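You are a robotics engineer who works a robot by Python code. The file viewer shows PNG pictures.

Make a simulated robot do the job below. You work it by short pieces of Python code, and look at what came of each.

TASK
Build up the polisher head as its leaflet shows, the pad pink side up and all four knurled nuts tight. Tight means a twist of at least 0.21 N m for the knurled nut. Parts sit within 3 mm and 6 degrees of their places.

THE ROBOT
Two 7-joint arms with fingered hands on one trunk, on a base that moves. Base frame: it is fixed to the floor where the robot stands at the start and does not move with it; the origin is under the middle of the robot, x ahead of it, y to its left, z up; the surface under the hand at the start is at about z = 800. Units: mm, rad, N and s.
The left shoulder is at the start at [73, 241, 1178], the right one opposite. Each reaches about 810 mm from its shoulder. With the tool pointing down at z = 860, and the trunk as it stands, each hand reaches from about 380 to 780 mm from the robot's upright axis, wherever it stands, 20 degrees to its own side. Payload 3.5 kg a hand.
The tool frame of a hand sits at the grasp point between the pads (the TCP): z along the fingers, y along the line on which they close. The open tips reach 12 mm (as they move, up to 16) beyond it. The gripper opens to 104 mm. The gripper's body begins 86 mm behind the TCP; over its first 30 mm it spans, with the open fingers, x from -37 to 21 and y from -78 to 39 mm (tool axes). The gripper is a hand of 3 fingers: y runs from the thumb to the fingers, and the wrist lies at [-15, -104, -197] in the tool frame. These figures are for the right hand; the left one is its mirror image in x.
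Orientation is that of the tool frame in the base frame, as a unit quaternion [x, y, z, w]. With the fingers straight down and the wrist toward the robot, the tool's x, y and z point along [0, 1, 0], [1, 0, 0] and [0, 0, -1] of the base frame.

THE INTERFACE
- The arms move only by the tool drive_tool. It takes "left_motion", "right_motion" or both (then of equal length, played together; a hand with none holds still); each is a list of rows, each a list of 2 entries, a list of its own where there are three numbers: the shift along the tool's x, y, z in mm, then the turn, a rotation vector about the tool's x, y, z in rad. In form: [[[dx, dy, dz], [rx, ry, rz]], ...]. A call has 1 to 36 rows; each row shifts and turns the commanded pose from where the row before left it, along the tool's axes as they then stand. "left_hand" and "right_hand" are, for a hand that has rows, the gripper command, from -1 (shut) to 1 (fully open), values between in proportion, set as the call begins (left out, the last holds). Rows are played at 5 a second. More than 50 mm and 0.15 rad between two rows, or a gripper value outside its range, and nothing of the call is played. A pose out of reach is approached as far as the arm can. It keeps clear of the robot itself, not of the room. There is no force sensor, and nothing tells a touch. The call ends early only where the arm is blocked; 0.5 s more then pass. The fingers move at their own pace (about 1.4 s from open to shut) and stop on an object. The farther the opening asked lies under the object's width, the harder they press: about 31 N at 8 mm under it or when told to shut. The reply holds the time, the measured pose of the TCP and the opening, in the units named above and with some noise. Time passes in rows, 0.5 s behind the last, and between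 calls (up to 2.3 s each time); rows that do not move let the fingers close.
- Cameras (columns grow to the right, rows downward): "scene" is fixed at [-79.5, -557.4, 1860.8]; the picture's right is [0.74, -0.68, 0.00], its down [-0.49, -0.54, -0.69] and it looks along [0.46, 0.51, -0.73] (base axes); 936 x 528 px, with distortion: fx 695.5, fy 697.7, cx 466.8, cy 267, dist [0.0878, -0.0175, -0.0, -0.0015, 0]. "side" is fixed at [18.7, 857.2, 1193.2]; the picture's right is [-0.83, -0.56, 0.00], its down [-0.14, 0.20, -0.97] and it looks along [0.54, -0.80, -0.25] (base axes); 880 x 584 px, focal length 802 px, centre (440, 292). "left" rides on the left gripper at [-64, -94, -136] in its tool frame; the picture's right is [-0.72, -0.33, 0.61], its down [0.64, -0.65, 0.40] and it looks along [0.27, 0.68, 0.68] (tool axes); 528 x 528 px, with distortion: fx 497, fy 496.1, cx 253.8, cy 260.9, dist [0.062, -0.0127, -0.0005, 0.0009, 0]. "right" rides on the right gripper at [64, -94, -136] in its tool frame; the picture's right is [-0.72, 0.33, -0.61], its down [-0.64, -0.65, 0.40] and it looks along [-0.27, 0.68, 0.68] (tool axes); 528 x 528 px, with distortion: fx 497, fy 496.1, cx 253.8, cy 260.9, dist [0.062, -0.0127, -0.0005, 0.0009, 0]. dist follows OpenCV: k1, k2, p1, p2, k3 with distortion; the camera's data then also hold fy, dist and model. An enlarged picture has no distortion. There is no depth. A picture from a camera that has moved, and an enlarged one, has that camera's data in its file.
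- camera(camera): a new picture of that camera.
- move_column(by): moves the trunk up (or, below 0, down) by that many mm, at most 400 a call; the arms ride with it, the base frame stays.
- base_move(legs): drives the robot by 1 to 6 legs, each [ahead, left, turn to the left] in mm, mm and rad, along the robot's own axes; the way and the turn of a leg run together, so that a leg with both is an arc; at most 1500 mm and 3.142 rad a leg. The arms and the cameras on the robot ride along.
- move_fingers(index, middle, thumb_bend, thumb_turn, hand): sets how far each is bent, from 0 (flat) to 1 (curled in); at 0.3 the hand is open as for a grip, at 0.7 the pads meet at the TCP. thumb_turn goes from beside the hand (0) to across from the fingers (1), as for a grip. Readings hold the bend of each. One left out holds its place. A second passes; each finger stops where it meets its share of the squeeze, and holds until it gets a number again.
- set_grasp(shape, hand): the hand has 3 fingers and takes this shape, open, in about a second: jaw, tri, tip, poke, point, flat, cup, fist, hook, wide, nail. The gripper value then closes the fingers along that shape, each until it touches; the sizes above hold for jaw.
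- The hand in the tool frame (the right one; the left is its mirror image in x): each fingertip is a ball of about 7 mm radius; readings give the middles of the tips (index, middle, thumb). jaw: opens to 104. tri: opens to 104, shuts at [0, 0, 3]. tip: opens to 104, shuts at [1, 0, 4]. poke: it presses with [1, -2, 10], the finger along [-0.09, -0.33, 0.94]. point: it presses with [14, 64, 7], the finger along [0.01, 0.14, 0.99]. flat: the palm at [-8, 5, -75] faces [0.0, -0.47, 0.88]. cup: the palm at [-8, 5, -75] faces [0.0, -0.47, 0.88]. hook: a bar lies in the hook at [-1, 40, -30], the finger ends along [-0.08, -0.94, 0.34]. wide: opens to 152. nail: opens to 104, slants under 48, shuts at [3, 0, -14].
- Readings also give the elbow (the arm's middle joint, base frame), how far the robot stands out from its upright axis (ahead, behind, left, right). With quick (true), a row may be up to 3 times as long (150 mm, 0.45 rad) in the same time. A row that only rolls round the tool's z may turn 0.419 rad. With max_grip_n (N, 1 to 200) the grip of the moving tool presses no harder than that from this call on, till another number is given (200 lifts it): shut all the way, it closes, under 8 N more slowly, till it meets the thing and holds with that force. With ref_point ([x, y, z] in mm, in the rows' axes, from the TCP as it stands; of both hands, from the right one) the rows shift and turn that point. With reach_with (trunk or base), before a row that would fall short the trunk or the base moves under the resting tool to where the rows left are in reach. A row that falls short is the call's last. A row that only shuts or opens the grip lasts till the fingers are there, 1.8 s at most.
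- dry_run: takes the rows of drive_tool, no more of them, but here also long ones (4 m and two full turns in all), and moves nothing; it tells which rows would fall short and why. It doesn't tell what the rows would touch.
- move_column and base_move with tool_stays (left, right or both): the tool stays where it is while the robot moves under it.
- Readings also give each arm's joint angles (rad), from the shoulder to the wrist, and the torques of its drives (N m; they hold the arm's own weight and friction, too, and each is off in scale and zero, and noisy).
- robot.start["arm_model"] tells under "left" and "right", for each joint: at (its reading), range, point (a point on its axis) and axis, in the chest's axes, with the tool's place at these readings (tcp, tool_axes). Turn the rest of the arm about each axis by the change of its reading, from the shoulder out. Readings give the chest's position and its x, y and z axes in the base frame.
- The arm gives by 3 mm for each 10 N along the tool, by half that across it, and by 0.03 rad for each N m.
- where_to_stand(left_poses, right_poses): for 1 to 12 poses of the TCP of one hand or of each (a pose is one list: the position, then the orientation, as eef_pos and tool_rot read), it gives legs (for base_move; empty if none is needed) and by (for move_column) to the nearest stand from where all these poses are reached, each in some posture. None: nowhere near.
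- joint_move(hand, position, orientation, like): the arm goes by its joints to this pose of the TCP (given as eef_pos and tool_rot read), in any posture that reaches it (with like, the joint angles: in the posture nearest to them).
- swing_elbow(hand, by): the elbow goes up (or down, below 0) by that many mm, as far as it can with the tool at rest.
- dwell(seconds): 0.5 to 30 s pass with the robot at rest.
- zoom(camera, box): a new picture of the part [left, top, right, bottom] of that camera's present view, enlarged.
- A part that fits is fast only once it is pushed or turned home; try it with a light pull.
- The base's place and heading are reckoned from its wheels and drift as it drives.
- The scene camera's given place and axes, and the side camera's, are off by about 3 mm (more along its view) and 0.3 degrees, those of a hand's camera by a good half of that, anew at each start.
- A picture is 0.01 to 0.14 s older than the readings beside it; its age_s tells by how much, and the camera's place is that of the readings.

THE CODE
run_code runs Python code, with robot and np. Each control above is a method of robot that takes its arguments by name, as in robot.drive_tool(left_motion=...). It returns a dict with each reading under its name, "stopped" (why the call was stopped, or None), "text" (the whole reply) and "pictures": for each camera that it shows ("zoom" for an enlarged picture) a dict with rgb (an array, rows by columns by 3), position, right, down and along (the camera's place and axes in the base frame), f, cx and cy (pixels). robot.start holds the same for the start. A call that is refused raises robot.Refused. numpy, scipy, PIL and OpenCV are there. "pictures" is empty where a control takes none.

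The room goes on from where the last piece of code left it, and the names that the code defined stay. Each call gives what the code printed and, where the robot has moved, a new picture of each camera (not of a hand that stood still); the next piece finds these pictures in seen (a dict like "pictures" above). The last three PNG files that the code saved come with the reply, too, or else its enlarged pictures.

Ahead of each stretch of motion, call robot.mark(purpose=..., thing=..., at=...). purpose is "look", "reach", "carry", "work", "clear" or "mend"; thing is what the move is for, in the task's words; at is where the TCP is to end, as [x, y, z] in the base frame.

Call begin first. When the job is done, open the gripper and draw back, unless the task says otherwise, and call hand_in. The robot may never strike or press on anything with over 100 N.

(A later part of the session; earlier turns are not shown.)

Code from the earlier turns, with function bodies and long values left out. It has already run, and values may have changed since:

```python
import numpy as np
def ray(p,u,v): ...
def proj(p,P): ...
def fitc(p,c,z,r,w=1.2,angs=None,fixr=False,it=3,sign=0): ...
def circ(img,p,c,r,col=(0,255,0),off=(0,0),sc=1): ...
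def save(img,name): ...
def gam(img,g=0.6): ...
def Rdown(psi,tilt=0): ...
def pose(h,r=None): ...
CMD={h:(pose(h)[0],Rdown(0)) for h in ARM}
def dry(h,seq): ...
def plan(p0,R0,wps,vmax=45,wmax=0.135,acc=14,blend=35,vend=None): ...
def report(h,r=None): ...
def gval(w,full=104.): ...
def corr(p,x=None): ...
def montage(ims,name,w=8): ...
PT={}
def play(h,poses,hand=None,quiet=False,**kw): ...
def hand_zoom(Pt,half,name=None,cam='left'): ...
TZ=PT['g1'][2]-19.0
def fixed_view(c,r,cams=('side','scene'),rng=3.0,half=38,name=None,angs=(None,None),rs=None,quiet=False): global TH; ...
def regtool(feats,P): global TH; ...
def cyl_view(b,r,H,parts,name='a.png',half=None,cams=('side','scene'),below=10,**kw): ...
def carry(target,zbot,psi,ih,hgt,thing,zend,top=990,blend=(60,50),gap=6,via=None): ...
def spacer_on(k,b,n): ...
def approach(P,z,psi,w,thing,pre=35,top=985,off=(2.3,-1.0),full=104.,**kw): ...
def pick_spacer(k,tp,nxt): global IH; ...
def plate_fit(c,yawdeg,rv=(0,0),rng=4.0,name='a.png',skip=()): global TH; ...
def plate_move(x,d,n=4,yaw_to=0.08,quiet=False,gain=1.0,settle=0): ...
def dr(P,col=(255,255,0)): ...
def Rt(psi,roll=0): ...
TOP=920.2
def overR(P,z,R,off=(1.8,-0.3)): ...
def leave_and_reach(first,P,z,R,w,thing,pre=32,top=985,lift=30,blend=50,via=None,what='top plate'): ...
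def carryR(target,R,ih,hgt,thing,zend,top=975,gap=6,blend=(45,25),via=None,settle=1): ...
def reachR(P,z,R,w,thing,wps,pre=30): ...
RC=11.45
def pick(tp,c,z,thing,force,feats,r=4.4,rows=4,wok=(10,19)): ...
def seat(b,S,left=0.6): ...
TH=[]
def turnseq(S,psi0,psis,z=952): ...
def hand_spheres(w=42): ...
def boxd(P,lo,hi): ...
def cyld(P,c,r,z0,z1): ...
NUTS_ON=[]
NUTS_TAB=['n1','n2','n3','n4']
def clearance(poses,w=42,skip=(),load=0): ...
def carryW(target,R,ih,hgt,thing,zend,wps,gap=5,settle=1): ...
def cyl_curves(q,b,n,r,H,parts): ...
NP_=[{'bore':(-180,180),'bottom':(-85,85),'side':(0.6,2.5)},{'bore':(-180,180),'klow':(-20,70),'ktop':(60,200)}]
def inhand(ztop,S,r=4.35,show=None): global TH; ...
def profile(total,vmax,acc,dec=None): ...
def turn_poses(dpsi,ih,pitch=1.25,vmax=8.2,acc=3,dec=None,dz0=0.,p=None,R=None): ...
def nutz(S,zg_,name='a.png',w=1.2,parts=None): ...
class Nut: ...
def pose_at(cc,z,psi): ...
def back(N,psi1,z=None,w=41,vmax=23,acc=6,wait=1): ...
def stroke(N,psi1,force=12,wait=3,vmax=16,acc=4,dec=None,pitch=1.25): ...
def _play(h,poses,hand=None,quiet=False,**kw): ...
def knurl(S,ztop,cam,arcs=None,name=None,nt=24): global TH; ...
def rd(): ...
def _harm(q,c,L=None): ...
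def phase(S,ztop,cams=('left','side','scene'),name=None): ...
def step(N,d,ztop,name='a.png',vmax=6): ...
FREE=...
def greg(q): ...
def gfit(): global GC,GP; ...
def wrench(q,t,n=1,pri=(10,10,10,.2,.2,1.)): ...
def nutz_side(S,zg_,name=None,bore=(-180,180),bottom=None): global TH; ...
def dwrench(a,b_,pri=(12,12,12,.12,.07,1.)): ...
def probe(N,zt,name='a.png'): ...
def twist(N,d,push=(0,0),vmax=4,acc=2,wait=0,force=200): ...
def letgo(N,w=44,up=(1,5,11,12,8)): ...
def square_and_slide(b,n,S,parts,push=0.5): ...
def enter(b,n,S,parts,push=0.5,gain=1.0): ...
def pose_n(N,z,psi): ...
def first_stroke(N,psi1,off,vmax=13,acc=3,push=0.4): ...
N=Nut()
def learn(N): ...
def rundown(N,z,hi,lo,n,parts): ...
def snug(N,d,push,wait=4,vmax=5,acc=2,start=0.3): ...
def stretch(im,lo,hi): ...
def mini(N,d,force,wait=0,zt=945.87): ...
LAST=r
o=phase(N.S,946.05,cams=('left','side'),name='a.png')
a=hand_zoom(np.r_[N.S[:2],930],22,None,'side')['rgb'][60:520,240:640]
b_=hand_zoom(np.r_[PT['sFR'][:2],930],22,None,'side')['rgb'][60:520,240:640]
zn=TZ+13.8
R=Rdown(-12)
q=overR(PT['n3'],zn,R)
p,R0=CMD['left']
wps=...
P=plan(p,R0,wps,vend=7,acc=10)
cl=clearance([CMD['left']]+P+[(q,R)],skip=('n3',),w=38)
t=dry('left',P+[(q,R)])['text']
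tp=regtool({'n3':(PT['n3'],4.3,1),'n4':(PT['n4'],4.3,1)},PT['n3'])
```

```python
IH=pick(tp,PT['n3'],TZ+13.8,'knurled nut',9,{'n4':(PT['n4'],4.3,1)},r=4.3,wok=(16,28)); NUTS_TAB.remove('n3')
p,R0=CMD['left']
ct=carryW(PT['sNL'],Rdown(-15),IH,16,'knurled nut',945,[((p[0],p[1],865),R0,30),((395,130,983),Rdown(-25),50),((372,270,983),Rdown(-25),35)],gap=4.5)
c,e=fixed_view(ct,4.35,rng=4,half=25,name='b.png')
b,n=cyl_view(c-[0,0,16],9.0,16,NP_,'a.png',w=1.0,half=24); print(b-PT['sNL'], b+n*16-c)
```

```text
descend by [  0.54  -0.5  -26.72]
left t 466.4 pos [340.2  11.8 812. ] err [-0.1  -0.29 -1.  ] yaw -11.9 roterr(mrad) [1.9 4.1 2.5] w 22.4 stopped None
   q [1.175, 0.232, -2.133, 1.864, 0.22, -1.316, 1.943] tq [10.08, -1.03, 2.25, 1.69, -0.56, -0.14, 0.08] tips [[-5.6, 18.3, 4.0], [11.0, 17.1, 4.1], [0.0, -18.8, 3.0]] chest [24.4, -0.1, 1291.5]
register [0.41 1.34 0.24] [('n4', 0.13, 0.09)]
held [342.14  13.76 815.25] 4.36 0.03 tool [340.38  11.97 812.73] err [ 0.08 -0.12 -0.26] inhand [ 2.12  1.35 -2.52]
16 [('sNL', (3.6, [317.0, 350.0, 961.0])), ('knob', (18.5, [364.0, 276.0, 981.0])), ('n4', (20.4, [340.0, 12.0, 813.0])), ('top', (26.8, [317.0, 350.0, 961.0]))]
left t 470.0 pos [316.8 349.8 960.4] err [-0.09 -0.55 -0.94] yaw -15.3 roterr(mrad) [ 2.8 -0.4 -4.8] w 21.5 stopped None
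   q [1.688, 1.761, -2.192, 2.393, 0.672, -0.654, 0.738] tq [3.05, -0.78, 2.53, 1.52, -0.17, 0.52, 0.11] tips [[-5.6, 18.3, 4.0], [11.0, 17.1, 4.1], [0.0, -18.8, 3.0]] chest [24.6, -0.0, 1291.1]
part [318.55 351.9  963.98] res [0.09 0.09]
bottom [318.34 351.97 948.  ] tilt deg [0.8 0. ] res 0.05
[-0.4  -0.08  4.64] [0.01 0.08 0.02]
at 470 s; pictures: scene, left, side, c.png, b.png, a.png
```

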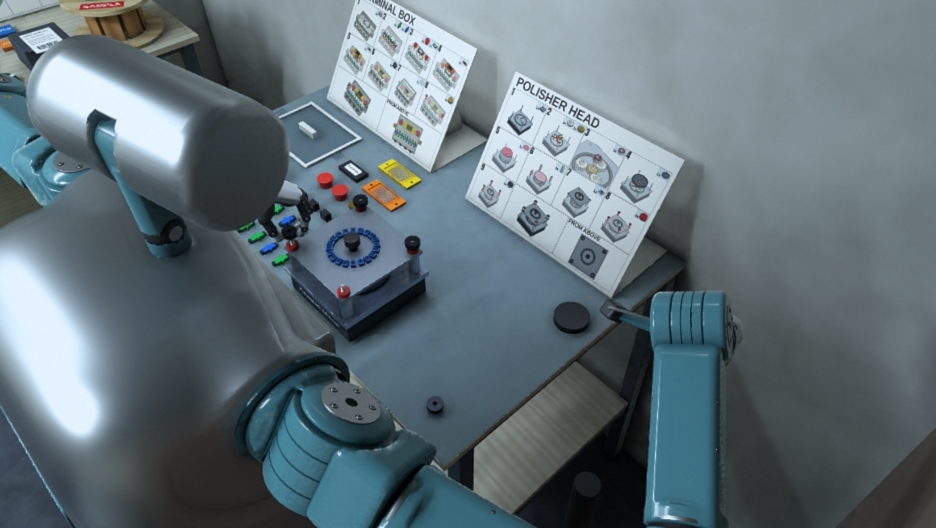

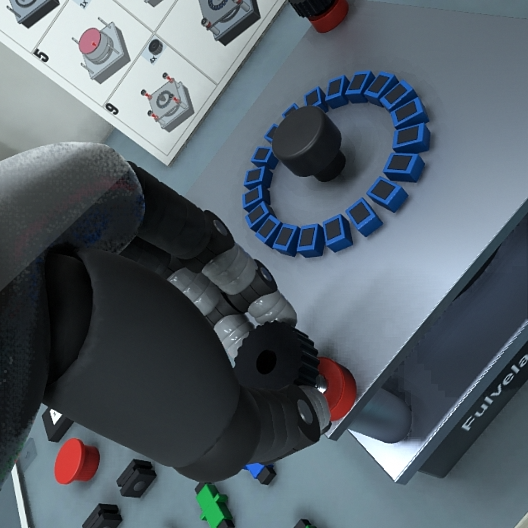

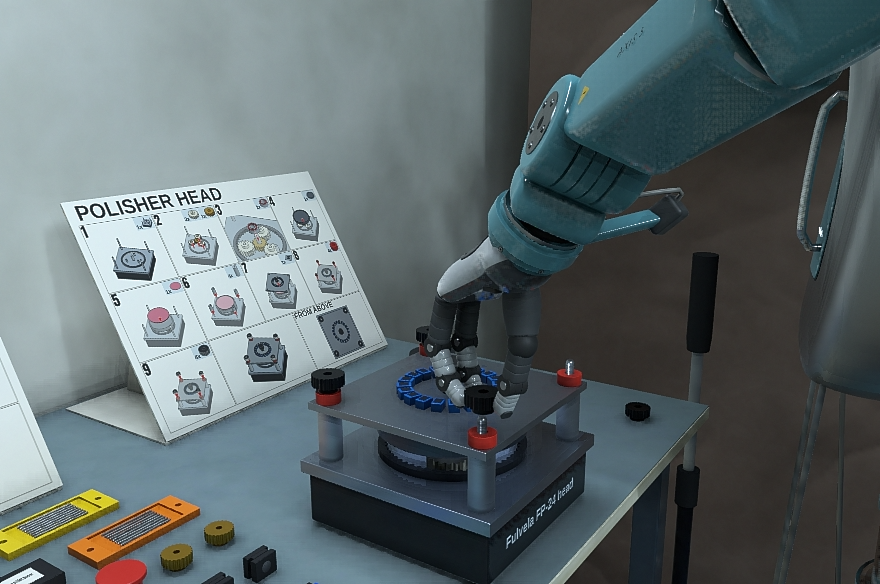

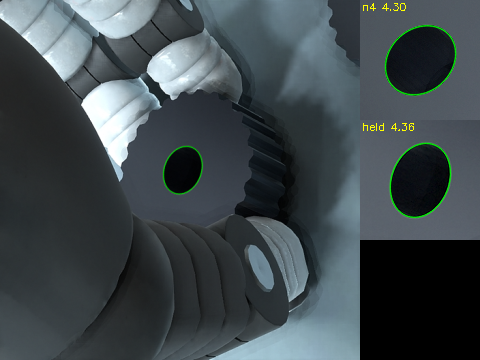

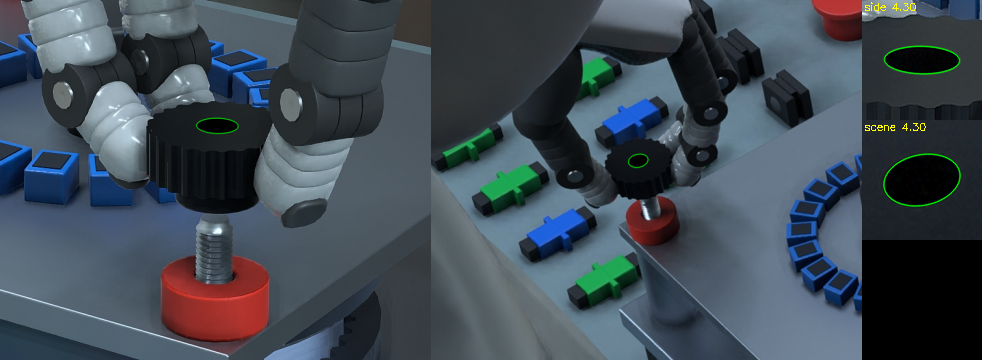

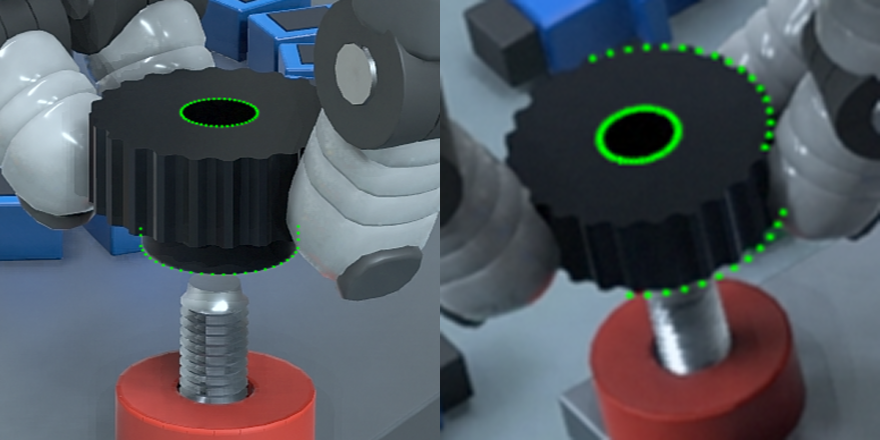

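```python
import inspect
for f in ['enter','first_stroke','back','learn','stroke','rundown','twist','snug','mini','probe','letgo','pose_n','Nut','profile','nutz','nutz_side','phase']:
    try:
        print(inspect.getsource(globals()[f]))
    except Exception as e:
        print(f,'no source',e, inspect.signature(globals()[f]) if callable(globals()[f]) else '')
report('left')
print(b,n)
```

```text
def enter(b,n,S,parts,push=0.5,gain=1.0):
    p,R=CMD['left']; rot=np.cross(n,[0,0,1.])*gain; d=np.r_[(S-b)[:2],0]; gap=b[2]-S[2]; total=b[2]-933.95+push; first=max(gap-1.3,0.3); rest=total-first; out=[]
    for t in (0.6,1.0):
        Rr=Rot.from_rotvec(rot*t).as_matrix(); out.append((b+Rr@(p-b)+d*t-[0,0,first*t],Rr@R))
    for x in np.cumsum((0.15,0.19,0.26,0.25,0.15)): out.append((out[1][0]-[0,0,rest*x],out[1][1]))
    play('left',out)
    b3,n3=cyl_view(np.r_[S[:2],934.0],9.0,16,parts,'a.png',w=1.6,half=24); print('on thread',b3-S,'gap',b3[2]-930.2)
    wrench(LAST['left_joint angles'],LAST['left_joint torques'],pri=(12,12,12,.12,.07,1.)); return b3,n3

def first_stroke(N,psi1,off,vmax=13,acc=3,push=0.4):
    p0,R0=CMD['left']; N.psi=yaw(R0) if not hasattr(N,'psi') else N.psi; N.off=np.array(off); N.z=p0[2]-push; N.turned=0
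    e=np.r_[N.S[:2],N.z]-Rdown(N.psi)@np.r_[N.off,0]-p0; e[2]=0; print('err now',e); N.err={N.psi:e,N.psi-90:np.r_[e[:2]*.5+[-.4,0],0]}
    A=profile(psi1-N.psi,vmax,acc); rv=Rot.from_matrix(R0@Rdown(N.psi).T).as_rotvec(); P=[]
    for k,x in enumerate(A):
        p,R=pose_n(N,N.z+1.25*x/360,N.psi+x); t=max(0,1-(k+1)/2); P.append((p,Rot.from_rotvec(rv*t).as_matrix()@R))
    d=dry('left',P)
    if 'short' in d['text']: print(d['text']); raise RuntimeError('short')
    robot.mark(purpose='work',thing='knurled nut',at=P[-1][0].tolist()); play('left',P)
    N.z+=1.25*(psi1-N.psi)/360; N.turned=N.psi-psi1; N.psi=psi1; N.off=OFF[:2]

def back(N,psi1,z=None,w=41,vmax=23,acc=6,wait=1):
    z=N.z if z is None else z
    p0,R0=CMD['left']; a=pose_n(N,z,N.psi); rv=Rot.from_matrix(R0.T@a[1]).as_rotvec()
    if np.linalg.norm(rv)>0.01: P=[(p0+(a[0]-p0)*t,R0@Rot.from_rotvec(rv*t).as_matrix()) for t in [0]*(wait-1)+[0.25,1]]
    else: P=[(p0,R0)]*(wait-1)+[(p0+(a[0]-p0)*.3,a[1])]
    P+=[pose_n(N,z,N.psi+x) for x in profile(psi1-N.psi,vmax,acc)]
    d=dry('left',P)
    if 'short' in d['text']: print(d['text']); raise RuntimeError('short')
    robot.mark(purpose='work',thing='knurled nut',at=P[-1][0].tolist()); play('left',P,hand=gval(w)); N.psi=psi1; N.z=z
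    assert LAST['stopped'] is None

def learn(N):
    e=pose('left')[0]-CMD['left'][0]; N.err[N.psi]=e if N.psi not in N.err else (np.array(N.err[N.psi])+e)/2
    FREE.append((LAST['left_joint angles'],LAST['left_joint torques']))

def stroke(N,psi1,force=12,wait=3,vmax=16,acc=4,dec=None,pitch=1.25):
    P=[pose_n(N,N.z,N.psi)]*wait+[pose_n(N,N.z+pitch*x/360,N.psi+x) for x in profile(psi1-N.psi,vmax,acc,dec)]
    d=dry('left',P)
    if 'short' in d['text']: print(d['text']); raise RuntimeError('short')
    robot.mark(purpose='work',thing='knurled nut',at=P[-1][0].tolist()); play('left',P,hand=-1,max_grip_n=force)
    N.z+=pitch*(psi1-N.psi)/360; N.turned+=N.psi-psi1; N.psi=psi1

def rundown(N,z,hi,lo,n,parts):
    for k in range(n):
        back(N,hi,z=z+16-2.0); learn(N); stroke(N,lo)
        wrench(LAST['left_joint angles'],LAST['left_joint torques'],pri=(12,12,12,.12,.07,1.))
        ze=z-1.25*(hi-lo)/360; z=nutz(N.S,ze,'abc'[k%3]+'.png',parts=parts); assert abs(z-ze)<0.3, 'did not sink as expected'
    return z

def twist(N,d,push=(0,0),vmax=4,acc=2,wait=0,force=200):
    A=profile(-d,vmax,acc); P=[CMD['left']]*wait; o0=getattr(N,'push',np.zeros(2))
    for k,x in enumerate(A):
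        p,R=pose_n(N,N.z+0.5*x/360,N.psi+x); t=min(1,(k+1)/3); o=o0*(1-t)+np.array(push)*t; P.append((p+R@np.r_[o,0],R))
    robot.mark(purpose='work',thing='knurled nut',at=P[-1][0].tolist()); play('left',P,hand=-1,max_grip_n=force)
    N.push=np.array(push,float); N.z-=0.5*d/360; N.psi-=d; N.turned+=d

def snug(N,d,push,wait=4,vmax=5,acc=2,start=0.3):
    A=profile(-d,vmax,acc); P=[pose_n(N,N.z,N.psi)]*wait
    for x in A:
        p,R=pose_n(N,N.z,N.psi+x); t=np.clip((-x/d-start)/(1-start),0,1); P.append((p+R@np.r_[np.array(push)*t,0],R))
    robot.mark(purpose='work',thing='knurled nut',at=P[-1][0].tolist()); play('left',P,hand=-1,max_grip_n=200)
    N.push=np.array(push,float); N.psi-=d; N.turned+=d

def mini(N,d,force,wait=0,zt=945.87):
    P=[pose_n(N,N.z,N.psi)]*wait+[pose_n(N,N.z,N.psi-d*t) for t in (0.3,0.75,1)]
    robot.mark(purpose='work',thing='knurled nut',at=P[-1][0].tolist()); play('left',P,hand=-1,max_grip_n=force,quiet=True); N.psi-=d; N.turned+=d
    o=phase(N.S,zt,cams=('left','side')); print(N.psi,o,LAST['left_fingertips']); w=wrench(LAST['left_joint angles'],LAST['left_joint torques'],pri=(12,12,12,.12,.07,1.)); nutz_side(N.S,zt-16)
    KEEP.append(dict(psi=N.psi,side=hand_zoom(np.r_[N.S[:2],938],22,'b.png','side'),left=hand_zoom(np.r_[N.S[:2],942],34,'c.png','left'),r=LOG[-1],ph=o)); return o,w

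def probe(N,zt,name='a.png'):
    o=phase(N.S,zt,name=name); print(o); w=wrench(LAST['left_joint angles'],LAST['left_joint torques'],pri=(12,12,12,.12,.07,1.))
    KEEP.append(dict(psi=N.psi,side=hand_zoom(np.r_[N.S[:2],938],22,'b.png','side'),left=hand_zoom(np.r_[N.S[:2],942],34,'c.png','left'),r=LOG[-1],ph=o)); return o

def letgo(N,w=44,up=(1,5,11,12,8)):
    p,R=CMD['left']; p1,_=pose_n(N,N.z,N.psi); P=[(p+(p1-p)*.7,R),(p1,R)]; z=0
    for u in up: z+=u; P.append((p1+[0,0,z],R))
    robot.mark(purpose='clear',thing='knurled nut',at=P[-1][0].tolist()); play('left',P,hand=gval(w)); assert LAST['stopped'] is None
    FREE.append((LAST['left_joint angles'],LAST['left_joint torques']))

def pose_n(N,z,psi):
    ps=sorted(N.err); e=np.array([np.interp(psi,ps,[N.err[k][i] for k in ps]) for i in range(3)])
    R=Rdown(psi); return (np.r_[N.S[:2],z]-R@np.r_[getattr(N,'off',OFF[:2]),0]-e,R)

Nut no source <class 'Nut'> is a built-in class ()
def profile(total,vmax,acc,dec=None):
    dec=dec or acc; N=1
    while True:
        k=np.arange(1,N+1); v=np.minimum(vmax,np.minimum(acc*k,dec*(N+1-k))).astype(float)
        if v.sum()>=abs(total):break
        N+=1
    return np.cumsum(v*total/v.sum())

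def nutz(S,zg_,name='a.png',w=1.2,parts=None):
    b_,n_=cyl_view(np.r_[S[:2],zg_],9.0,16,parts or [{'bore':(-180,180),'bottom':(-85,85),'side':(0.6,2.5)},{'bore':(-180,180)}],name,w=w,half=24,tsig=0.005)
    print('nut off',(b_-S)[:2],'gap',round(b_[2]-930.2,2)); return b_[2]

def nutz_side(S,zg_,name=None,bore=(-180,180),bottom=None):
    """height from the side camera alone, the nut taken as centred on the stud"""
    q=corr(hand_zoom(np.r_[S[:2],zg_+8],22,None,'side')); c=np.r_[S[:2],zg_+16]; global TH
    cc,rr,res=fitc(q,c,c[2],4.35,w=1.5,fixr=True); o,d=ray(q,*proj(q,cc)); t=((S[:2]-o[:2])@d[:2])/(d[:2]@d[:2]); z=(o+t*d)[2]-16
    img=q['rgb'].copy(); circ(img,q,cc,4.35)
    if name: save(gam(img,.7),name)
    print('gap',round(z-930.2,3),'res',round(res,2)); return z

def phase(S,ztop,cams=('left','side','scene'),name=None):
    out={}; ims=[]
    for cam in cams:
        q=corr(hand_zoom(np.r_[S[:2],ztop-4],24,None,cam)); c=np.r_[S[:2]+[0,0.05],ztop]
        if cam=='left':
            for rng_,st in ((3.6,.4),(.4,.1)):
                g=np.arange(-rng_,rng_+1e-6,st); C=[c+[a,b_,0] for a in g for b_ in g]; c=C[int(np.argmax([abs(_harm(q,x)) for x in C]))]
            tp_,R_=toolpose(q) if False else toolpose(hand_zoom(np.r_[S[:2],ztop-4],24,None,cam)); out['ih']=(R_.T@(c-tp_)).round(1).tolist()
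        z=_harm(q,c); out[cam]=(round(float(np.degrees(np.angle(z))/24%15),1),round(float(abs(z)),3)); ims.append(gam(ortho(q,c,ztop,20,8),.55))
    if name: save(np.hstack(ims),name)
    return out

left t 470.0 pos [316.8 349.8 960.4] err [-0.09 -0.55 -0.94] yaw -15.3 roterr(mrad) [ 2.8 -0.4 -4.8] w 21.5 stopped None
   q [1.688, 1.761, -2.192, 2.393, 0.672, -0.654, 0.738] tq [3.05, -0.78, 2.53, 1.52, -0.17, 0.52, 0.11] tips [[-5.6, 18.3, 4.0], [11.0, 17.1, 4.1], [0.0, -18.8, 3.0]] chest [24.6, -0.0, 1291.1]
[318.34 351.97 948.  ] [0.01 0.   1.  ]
at 470 s; pictures: none, as the robot has not moved
```

```python
p,R=CMD['left']
for lo in (-225,-235):
    print(dry('left',[(p+[0,0,-12],Rdown(-15+x)) for x in profile(lo+15,16,4)])['text'][:400])
print(dry('left',[(p+[0,0,-12],Rdown(-15+x)) for x in profile(105,16,4)])['text'][:400])
```

```text
(poses, w=42, skip=(), load=0)
every row is in reach
left fingertips at the last pose, as now bent (base frame): [[308.0, 367.0, 945.0], [297.0, 354.0, 945.0], [330.0, 336.0, 946.0]]
every row is in reach
left fingertips at the last pose, as now bent (base frame): [[312.0, 368.0, 945.0], [298.0, 357.0, 945.0], [328.0, 334.0, 946.0]]
every row is in reach
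left fingertips at the last pose, as now bent (base frame): [[323.0, 368.0, 945.0], [306.0, 367.0, 945.0], [317.0, 331.0, 946.0]]
at 470 s; pictures: scene, side
```

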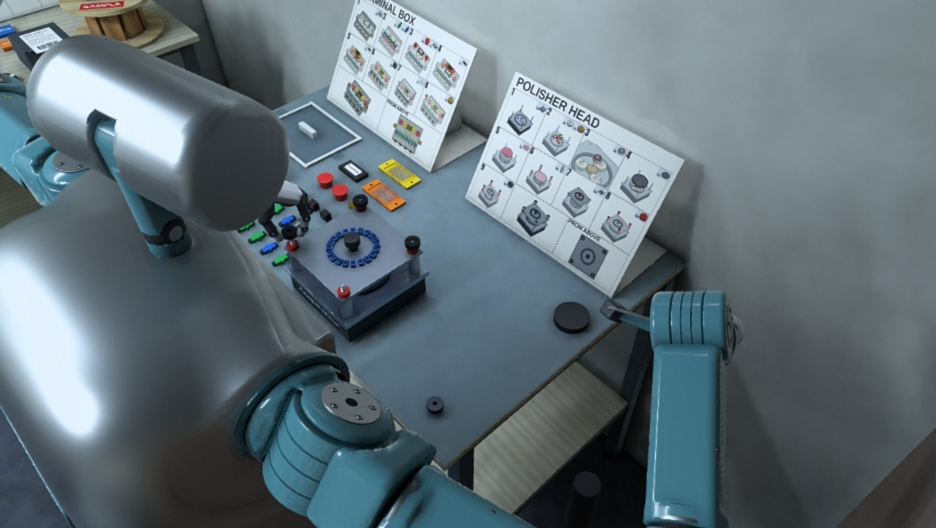

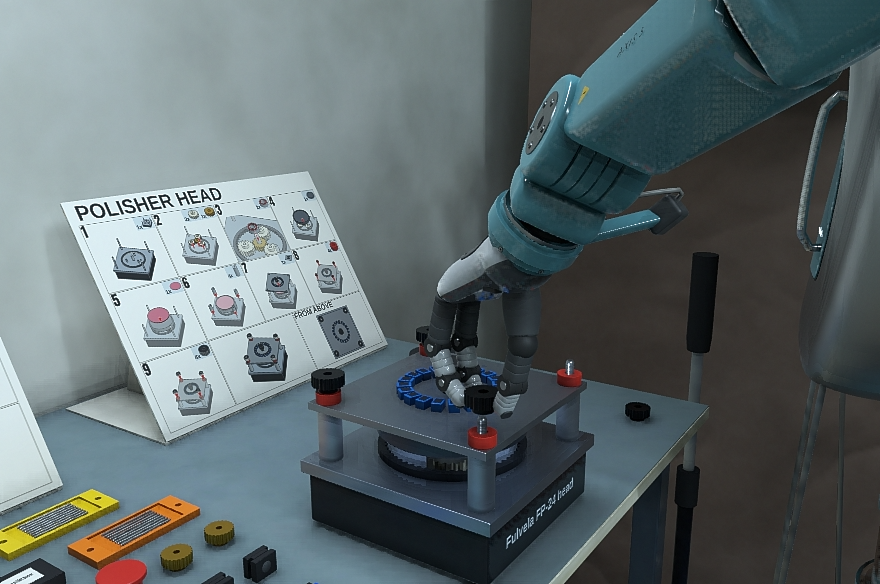

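```python
robot.mark(purpose='carry',thing='knurled nut',at=[316.8,349.8,946.0])
b3,n3=enter(b,n,PT['sNL'],NP_)
p,R=pose('left'); print('in hand',R.T@(b3+n3*16-p))
```

```text
left t 471.6 pos [316.6 350.5 947.4] err [-0.51  0.08  0.64] yaw -15.4 roterr(mrad) [ 1.   2.3 -6.4] w 21.4 stopped None
   q [1.634, 1.728, -2.213, 2.367, 0.543, -0.604, 0.843] tq [2.0, 0.25, 1.99, 1.51, 0.12, 0.26, 0.05] tips [[-5.6, 18.3, 4.0], [11.0, 17.1, 4.1], [0.0, -18.8, 3.0]] chest [24.5, 0.3, 1292.1]
bottom [319.08 352.03 933.99] tilt deg [-0.4  0.3] res 0.04
on thread [ 0.34 -0.01 -9.37] gap 3.794130869973287
   on the nut (tool axes): F [-0.  -4.6 -3.4] M [ 0.05 -0.04  0.04] +- 0.05  r [-2.29  0.67  0.01  0.01  0.39 -0.28 -0.04]
in hand [ 2.2   1.88 -2.56]
at 472 s; pictures: scene, left, side, a.png
```

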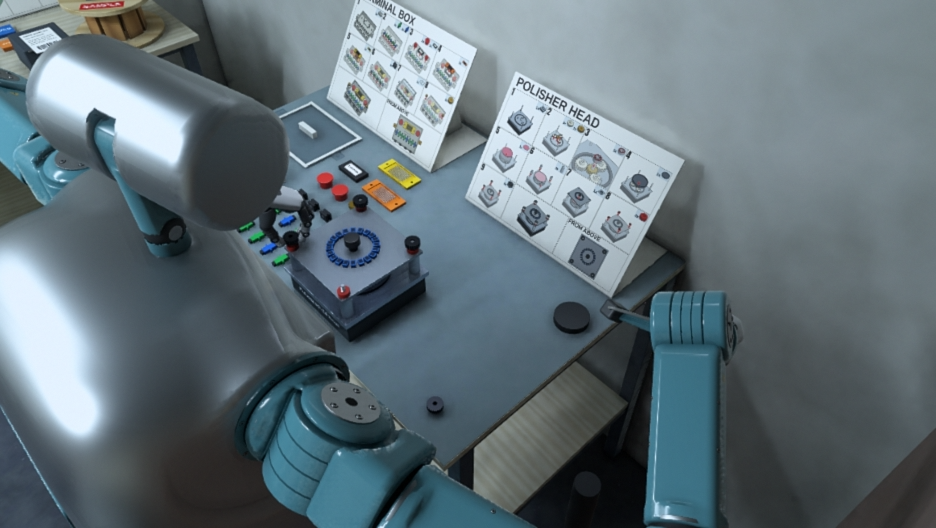

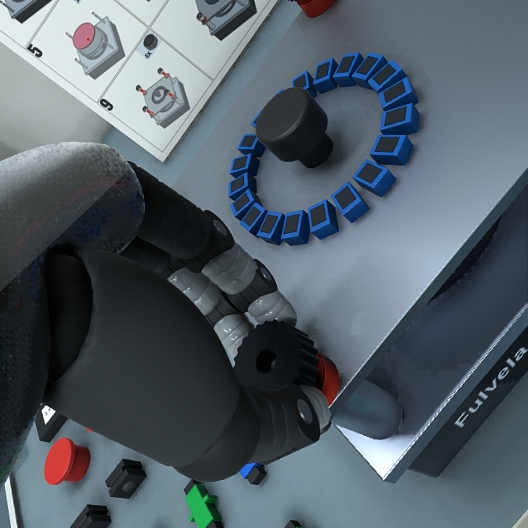

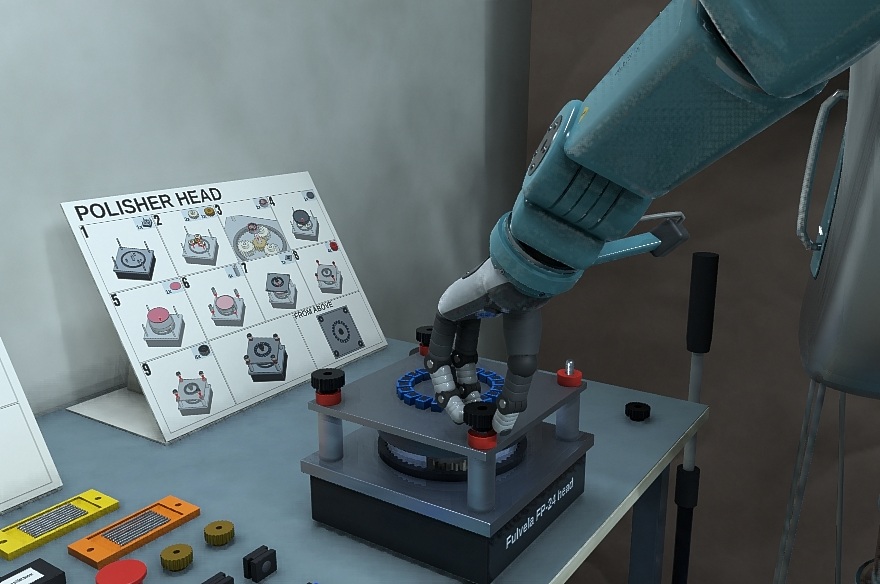

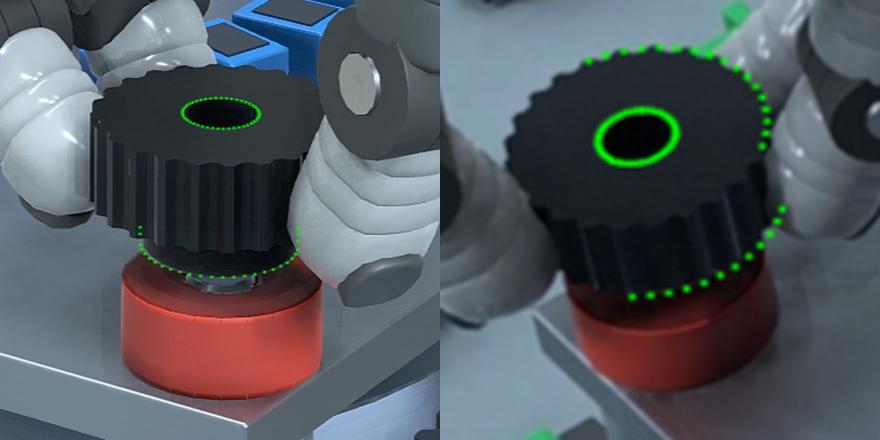

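```python
N3=N=Nut(); N.S=PT['sNL']; N.psi=-15.
first_stroke(N,-225,(2.1,1.3))
wrench(LAST['left_joint angles'],LAST['left_joint torques'],pri=(12,12,12,.12,.07,1.))
z=nutz(N.S,933.95-1.25*210/360,'a.png',parts=[{'bore':(-180,180)},{'bore':(-180,180)}])
```

```text
err now [-0.17 -0.07  0.  ]
left t 475.9 pos [320.  353.4 946.2] err [-1.63  0.75  0.57] yaw 135.2 roterr(mrad) [7.4 3.1 3.1] w 20.8 stopped None
   q [1.583, 0.956, -2.011, 1.963, 1.506, -1.768, -2.88] tq [11.43, -0.38, 3.04, 0.52, 0.25, 0.02, -0.06] tips [[-5.6, 18.3, 4.0], [11.0, 17.1, 4.1], [0.4, -18.2, 2.4]] chest [24.3, 0.7, 1291.6]
   on the nut (tool axes): F [ 0.9 -2.6 -1.4] M [0.04 0.04 0.08] +- 0.05  r [ 1.06 -0.25  1.12  0.12  0.1   0.45 -0.15]
bottom [316.72 352.7  933.75] tilt deg [ 8.4 -1.8] res 0.1
nut off [-2.02  0.65] gap 3.55
at 476 s; pictures: scene, left, side, a.png
```

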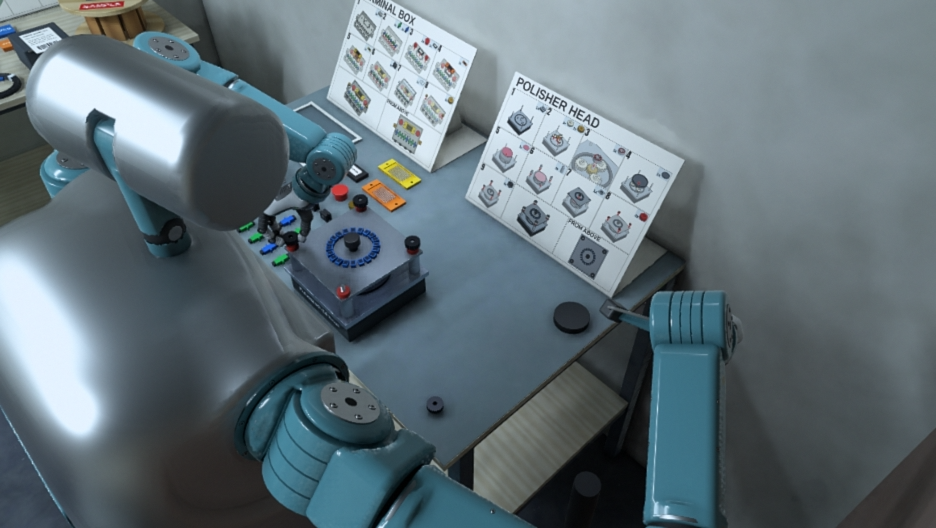

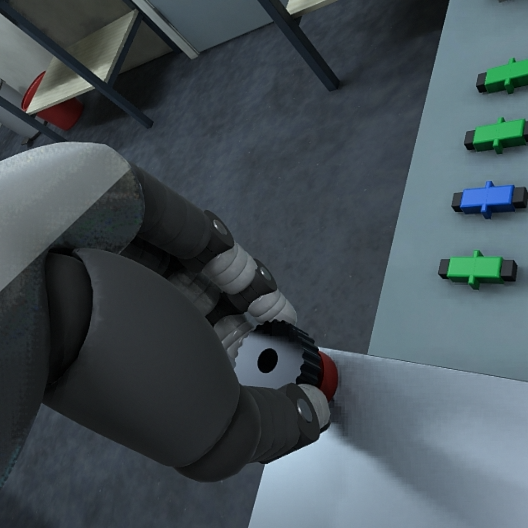

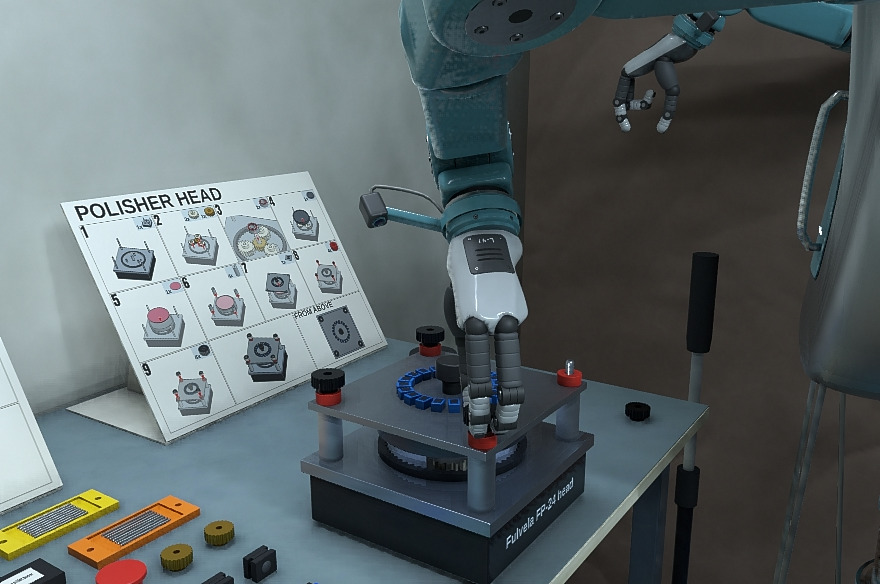

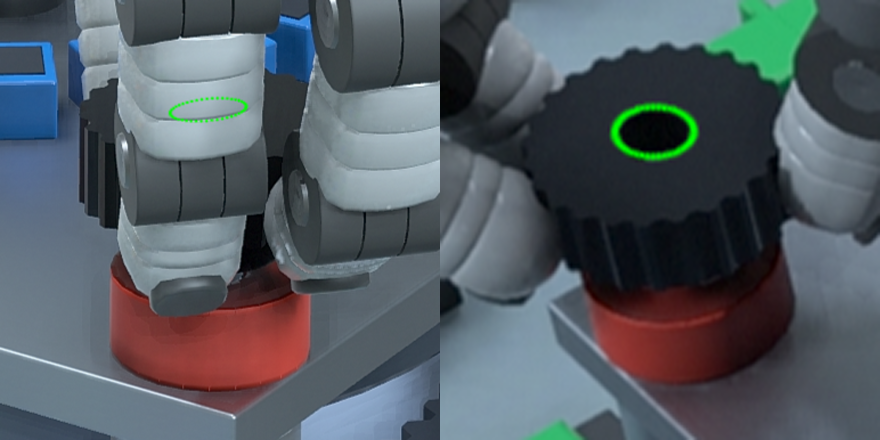

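```python
def nutz_cam(S,zg_,cam,name=None):
    q=corr(hand_zoom(np.r_[S[:2],zg_+8],22,None,cam)); c=np.r_[S[:2],zg_+16]
    cc,rr,res=fitc(q,c,c[2],4.35,w=1.5,fixr=True); o,d=ray(q,*proj(q,cc)); t=((S[:2]-o[:2])@d[:2])/(d[:2]@d[:2]); X=o+t*d; z=X[2]-16
    img=q['rgb'].copy(); circ(img,q,cc,4.35)
    if name: save(gam(img,.7),name)
    print(cam,'gap',round(z-930.2,3),'lat',(X-S)[:2].round(2),'res',round(res,2)); return z
for k in range(2): nutz_cam(N.S,933.2,'scene')
nutz_cam(PT['sFR'],930.0,'scene'); nutz_cam(PT['sFL'],930.0,'scene');nutz_cam(PT['sFR'],930.0,'side'); nutz_cam(PT['sFL'],930.0,'side')
print(N.err,N.z)
```

```text
scene gap 3.215 lat [ 0.17 -0.08] res 0.1
scene gap 3.227 lat [ 0.21 -0.09] res 0.12
scene gap -0.026 lat [ 0.14 -0.11] res 0.14
scene gap 0.2 lat [-0.04  0.03] res 0.14
side gap -0.174 lat [0.09 0.06] res 0.07
side gap -0.197 lat [0.04 0.04] res 0.05
{-15.0: array([-0.17, -0.07,  0.  ]), -105.0: array([-0.49, -0.03,  0.  ])} 945.6321813051053
at 476 s; pictures: 1809_zoom.png, 1811_zoom.png, 1813_zoom.png
```

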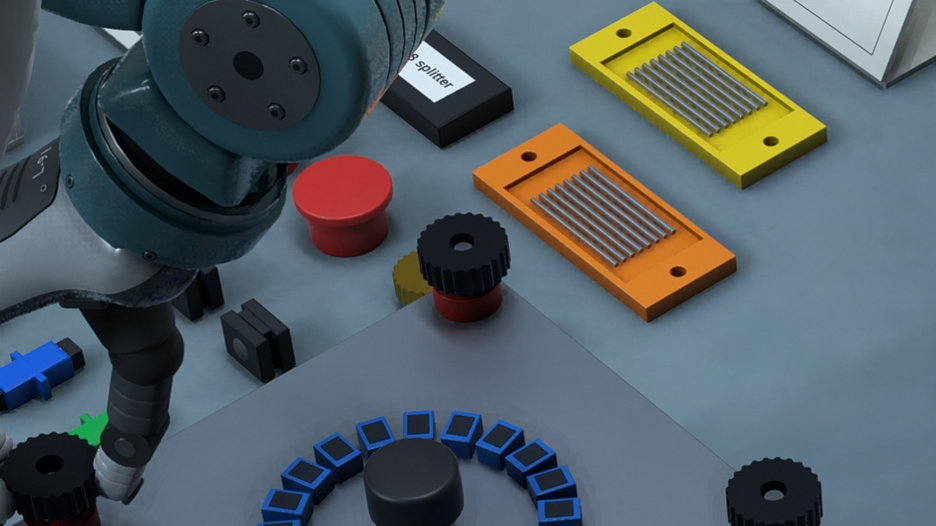

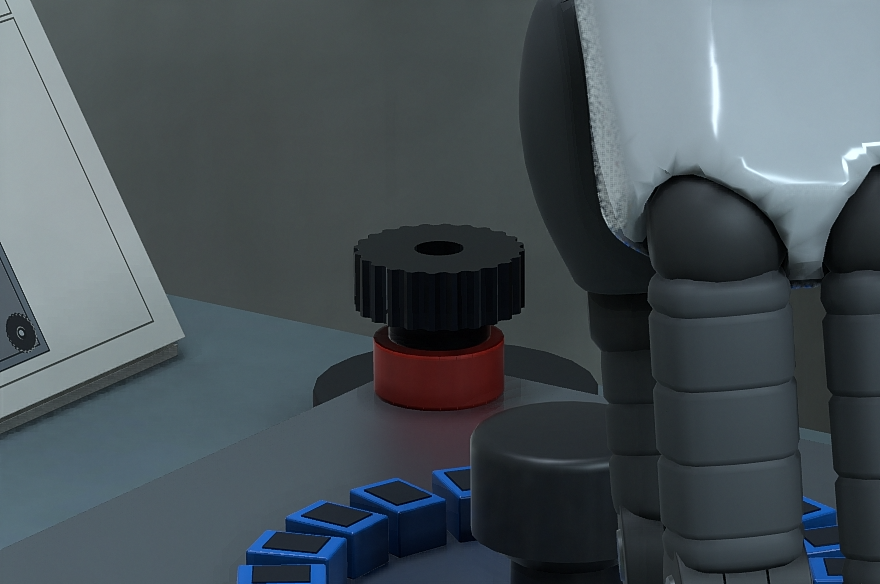

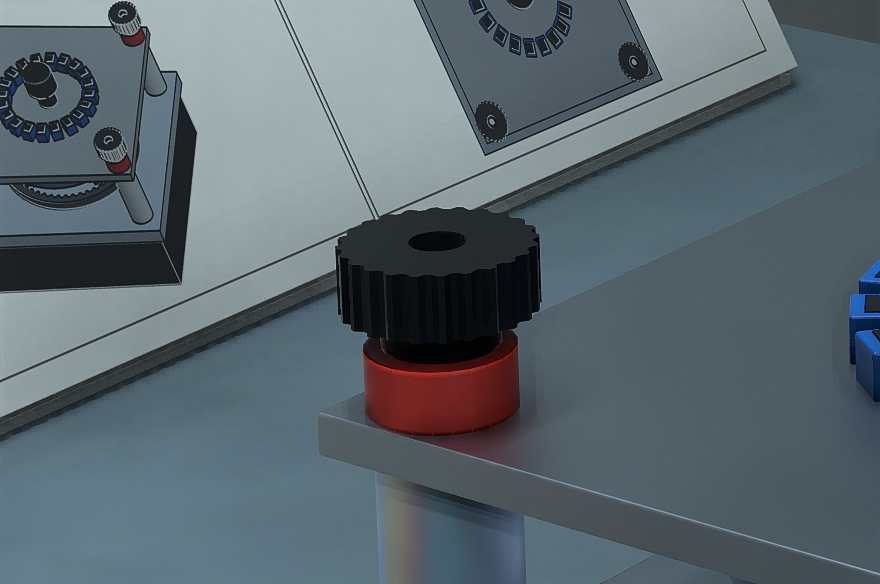

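```python
N.err={85:np.array([-.1,-.3,-.8]),-15:np.array([-.1,-.3,-.8]),-105:np.array([-.8,0,0.]),-225:np.array([-1.2,.4,.4])}
z=933.95-1.25*210/360
for k in range(2):
    back(N,90,z=z+16-2.2); 
    if k==0: N.err.pop(85)
    learn(N); stroke(N,-230)
    wrench(LAST['left_joint angles'],LAST['left_joint torques'],pri=(12,12,12,.12,.07,1.))
    z=z-1.25*320/360; zm=nutz_cam(N.S,z,'scene','ab'[k]+'.png'); print('expected gap',z-930.2); assert abs(zm-0.17-z)<0.3
```

```text
left t 481.4 pos [320.8 351.2 948.7] err [ 0.16 -1.15  0.88] yaw 89.8 roterr(mrad) [ 4. -2. -4.] w 39.2 stopped None
   q [1.428, 1.063, -1.906, 2.272, 0.962, -1.88, 2.866] tq [8.26, 0.83, 2.08, 0.85, -0.32, -0.44, 0.03] tips [[-6.5, 27.4, 4.4], [11.2, 28.5, 4.2], [0.1, -28.0, 2.7]] chest [25.3, -0.7, 1290.9]
left t 487.1 pos [320.4 353.9 947.4] err [-0.92  1.1   1.89] yaw 129.9 roterr(mrad) [ 3.6  7.7 -2.1] w 17.1 stopped None
   q [1.546, 0.972, -1.965, 1.998, 1.447, -1.808, -2.937] tq [12.71, -1.12, 3.68, 0.35, -1.03, 0.32, 0.07] tips [[-6.6, 17.0, 5.4], [11.5, 14.9, 5.3], [1.5, -18.9, 2.9]] chest [25.3, -0.2, 1289.4]
   on the nut (tool axes): F [-3.7 -4.9 -0.3] M [ 0.02 -0.03  0.17] +- 0.05  r [ 2.53 -1.21  1.75 -0.12 -1.15  0.75 -0.02]
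scene gap 2.08 lat [ 0.19 -0.08] res 0.09
expected gap 1.9097222222222854
left t 492.3 pos [319.7 353.5 946.7] err [-0.68  0.31  1.67] yaw 90.2 roterr(mrad) [ 6. -6.  4.] w 41.5 stopped None
   q [1.438, 1.061, -1.923, 2.272, 0.962, -1.873, 2.88] tq [8.08, 1.44, 2.21, 0.73, -0.13, -0.39, 0.09] tips [[-5.8, 28.2, 4.4], [11.2, 27.8, 3.7], [0.6, -28.4, 3.1]] chest [25.3, 0.7, 1288.9]
left t 498.7 pos [318.9 353.  944.2] err [-2.42  0.2  -0.2 ] yaw 129.4 roterr(mrad) [  6.8   4.6 -10.3] w 19.8 stopped None
   q [1.541, 0.965, -1.97, 1.997, 1.436, -1.803, -2.936] tq [11.89, 0.12, 3.18, 0.42, -0.38, -0.06, 0.12] tips [[-7.0, 17.2, 4.1], [10.5, 15.3, 4.0], [0.0, -19.1, 2.8]] chest [24.5, 0.1, 1290.0]
   on the nut (tool axes): F [-1.7 -2.7 -1.3] M [0.06 0.   0.02] +- 0.05  r [ 1.69  0.    1.27 -0.07 -0.5   0.37  0.03]
scene gap 0.996 lat [ 0.19 -0.09] res 0.12
expected gap 0.7986111111111995
at 499 s; pictures: scene, left, side, a.png, b.png
```

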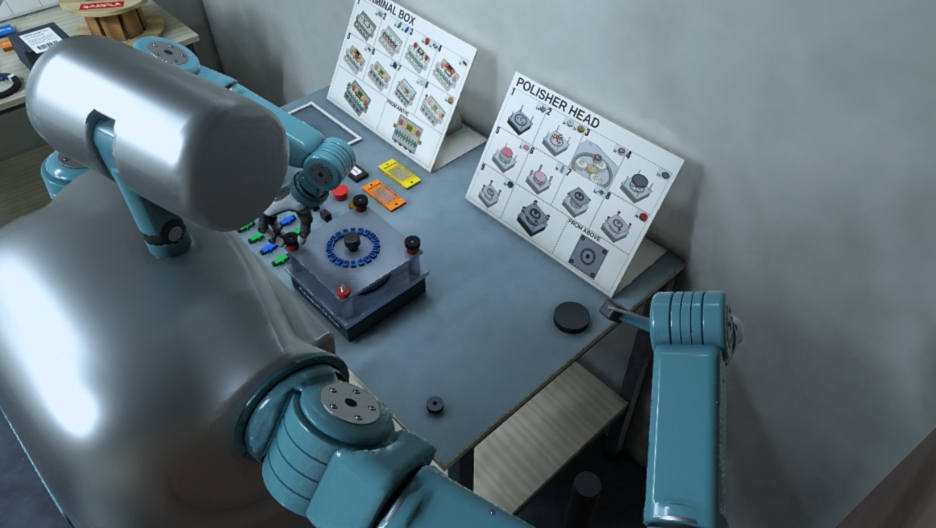

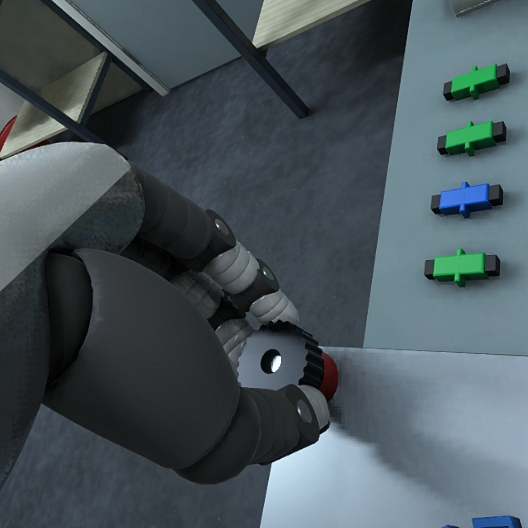

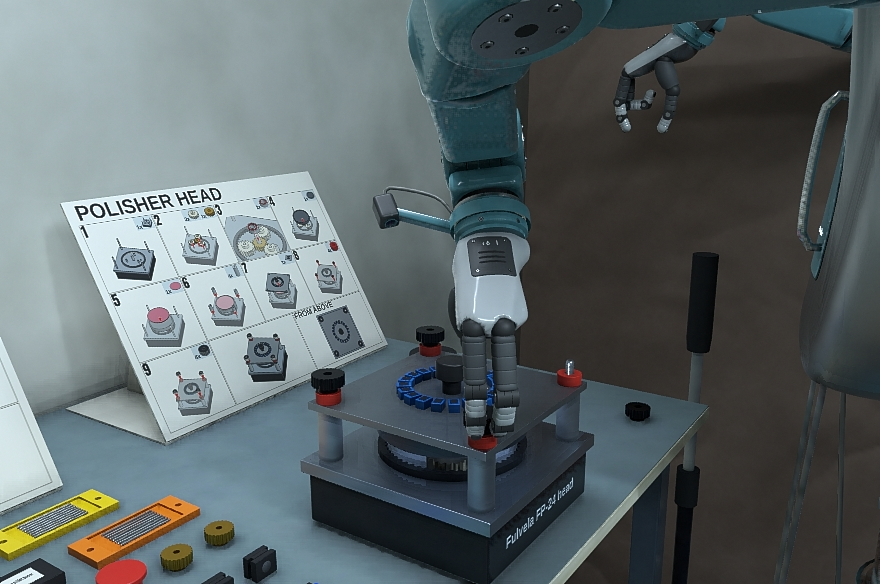

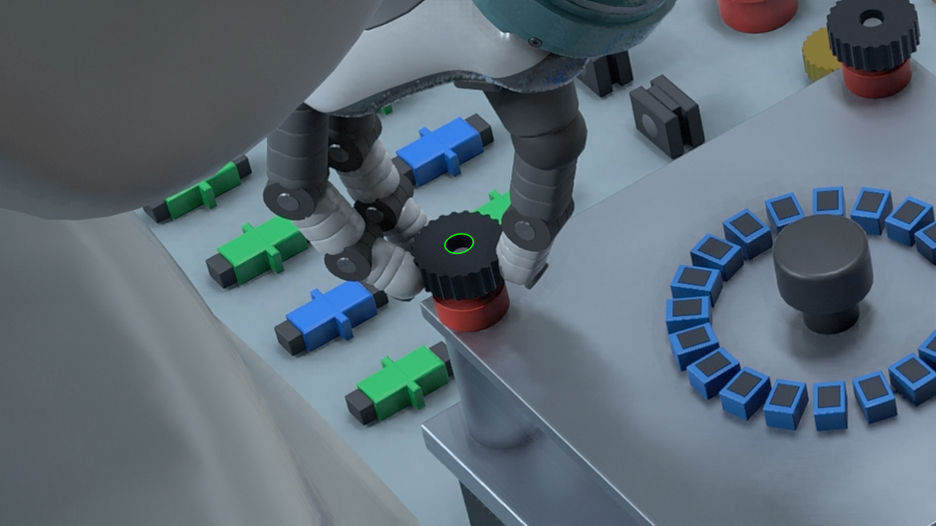

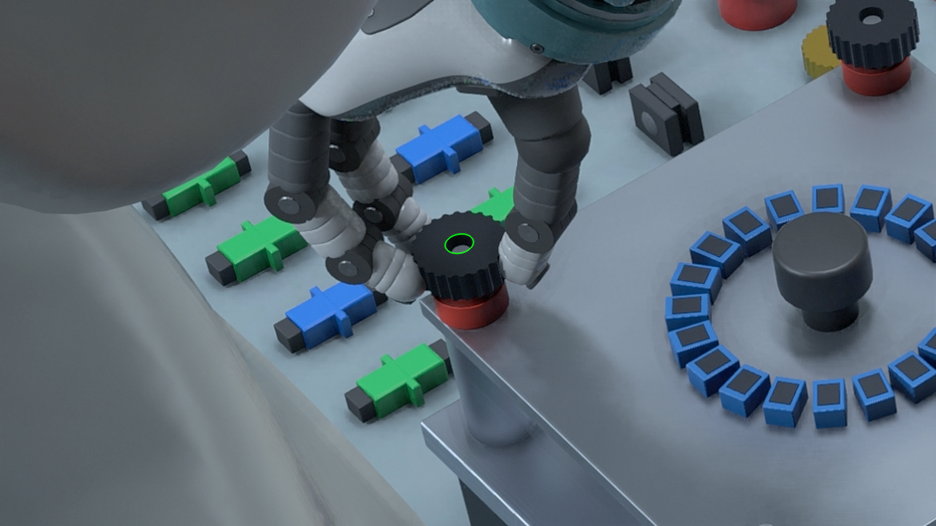

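```python
N.err[90]=np.array([-.3,-.4,1.0]); N.err[-230]=np.array([-1.5,.5,.7]); N.err.pop(-225); N.err[-15]=np.array([-.1,-.3,0.]); N.err[-105]=np.array([-.8,0,.3])
back(N,95,z=z+16-2.2); learn(N); stroke(N,-140,force=18)
wrench(LAST['left_joint angles'],LAST['left_joint torques'],pri=(12,12,12,.12,.07,1.))
z=z-1.25*235/360; print('expected gap',z-930.2); nutz_cam(N.S,z,'side','a.png'); nutz_cam(N.S,z,'scene'); print(phase(N.S,z+16,name='b.png'))
```

```text
left t 504.1 pos [320.8 352.8 945.4] err [-0.03  0.2   1.6 ] yaw 94.9 roterr(mrad) [ 2.2 -3.9 -1.2] w 40.9 stopped None
   q [1.368, 1.052, -1.838, 2.232, 0.997, -1.902, 2.92] tq [8.85, 1.76, 2.18, 1.21, -0.28, -0.33, 0.04] tips [[-6.5, 26.9, 4.2], [11.0, 27.9, 3.9], [-0.2, -27.9, 3.6]] chest [24.7, 0.1, 1290.3]
left t 509.6 pos [315.9 354.4 946.7] err [-2.68  1.11  3.13] yaw -139.8 roterr(mrad) [ 0.1 -4.5  3.5] w 16.0 stopped None
   q [1.311, 1.222, -1.644, 1.702, 2.004, -1.482, -2.065] tq [9.31, 0.57, 3.31, 0.28, 0.92, 1.09, -0.13] tips [[-6.1, 11.6, 4.8], [11.5, 13.5, 2.9], [-3.8, -13.2, 2.1]] chest [23.7, -0.1, 1292.9]
   on the nut (tool axes): F [ 5.2 -0.5  3. ] M [-0.07  0.03 -0.04] +- 0.05  r [ 0.47 -1.49  0.7  -0.17  0.3   1.26 -0.22]
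expected gap -0.01736111111097216
side gap 0.005 lat [0.09 0.06] res 0.04
scene gap 0.091 lat [ 0.13 -0.06] res 0.32
{'ih': [0.8, 1.3, -0.7], 'left': (3.5, 0.044), 'side': (8.1, 0.039), 'scene': (8.7, 0.016)}
at 510 s; pictures: scene, left, side, a.png, b.png
```

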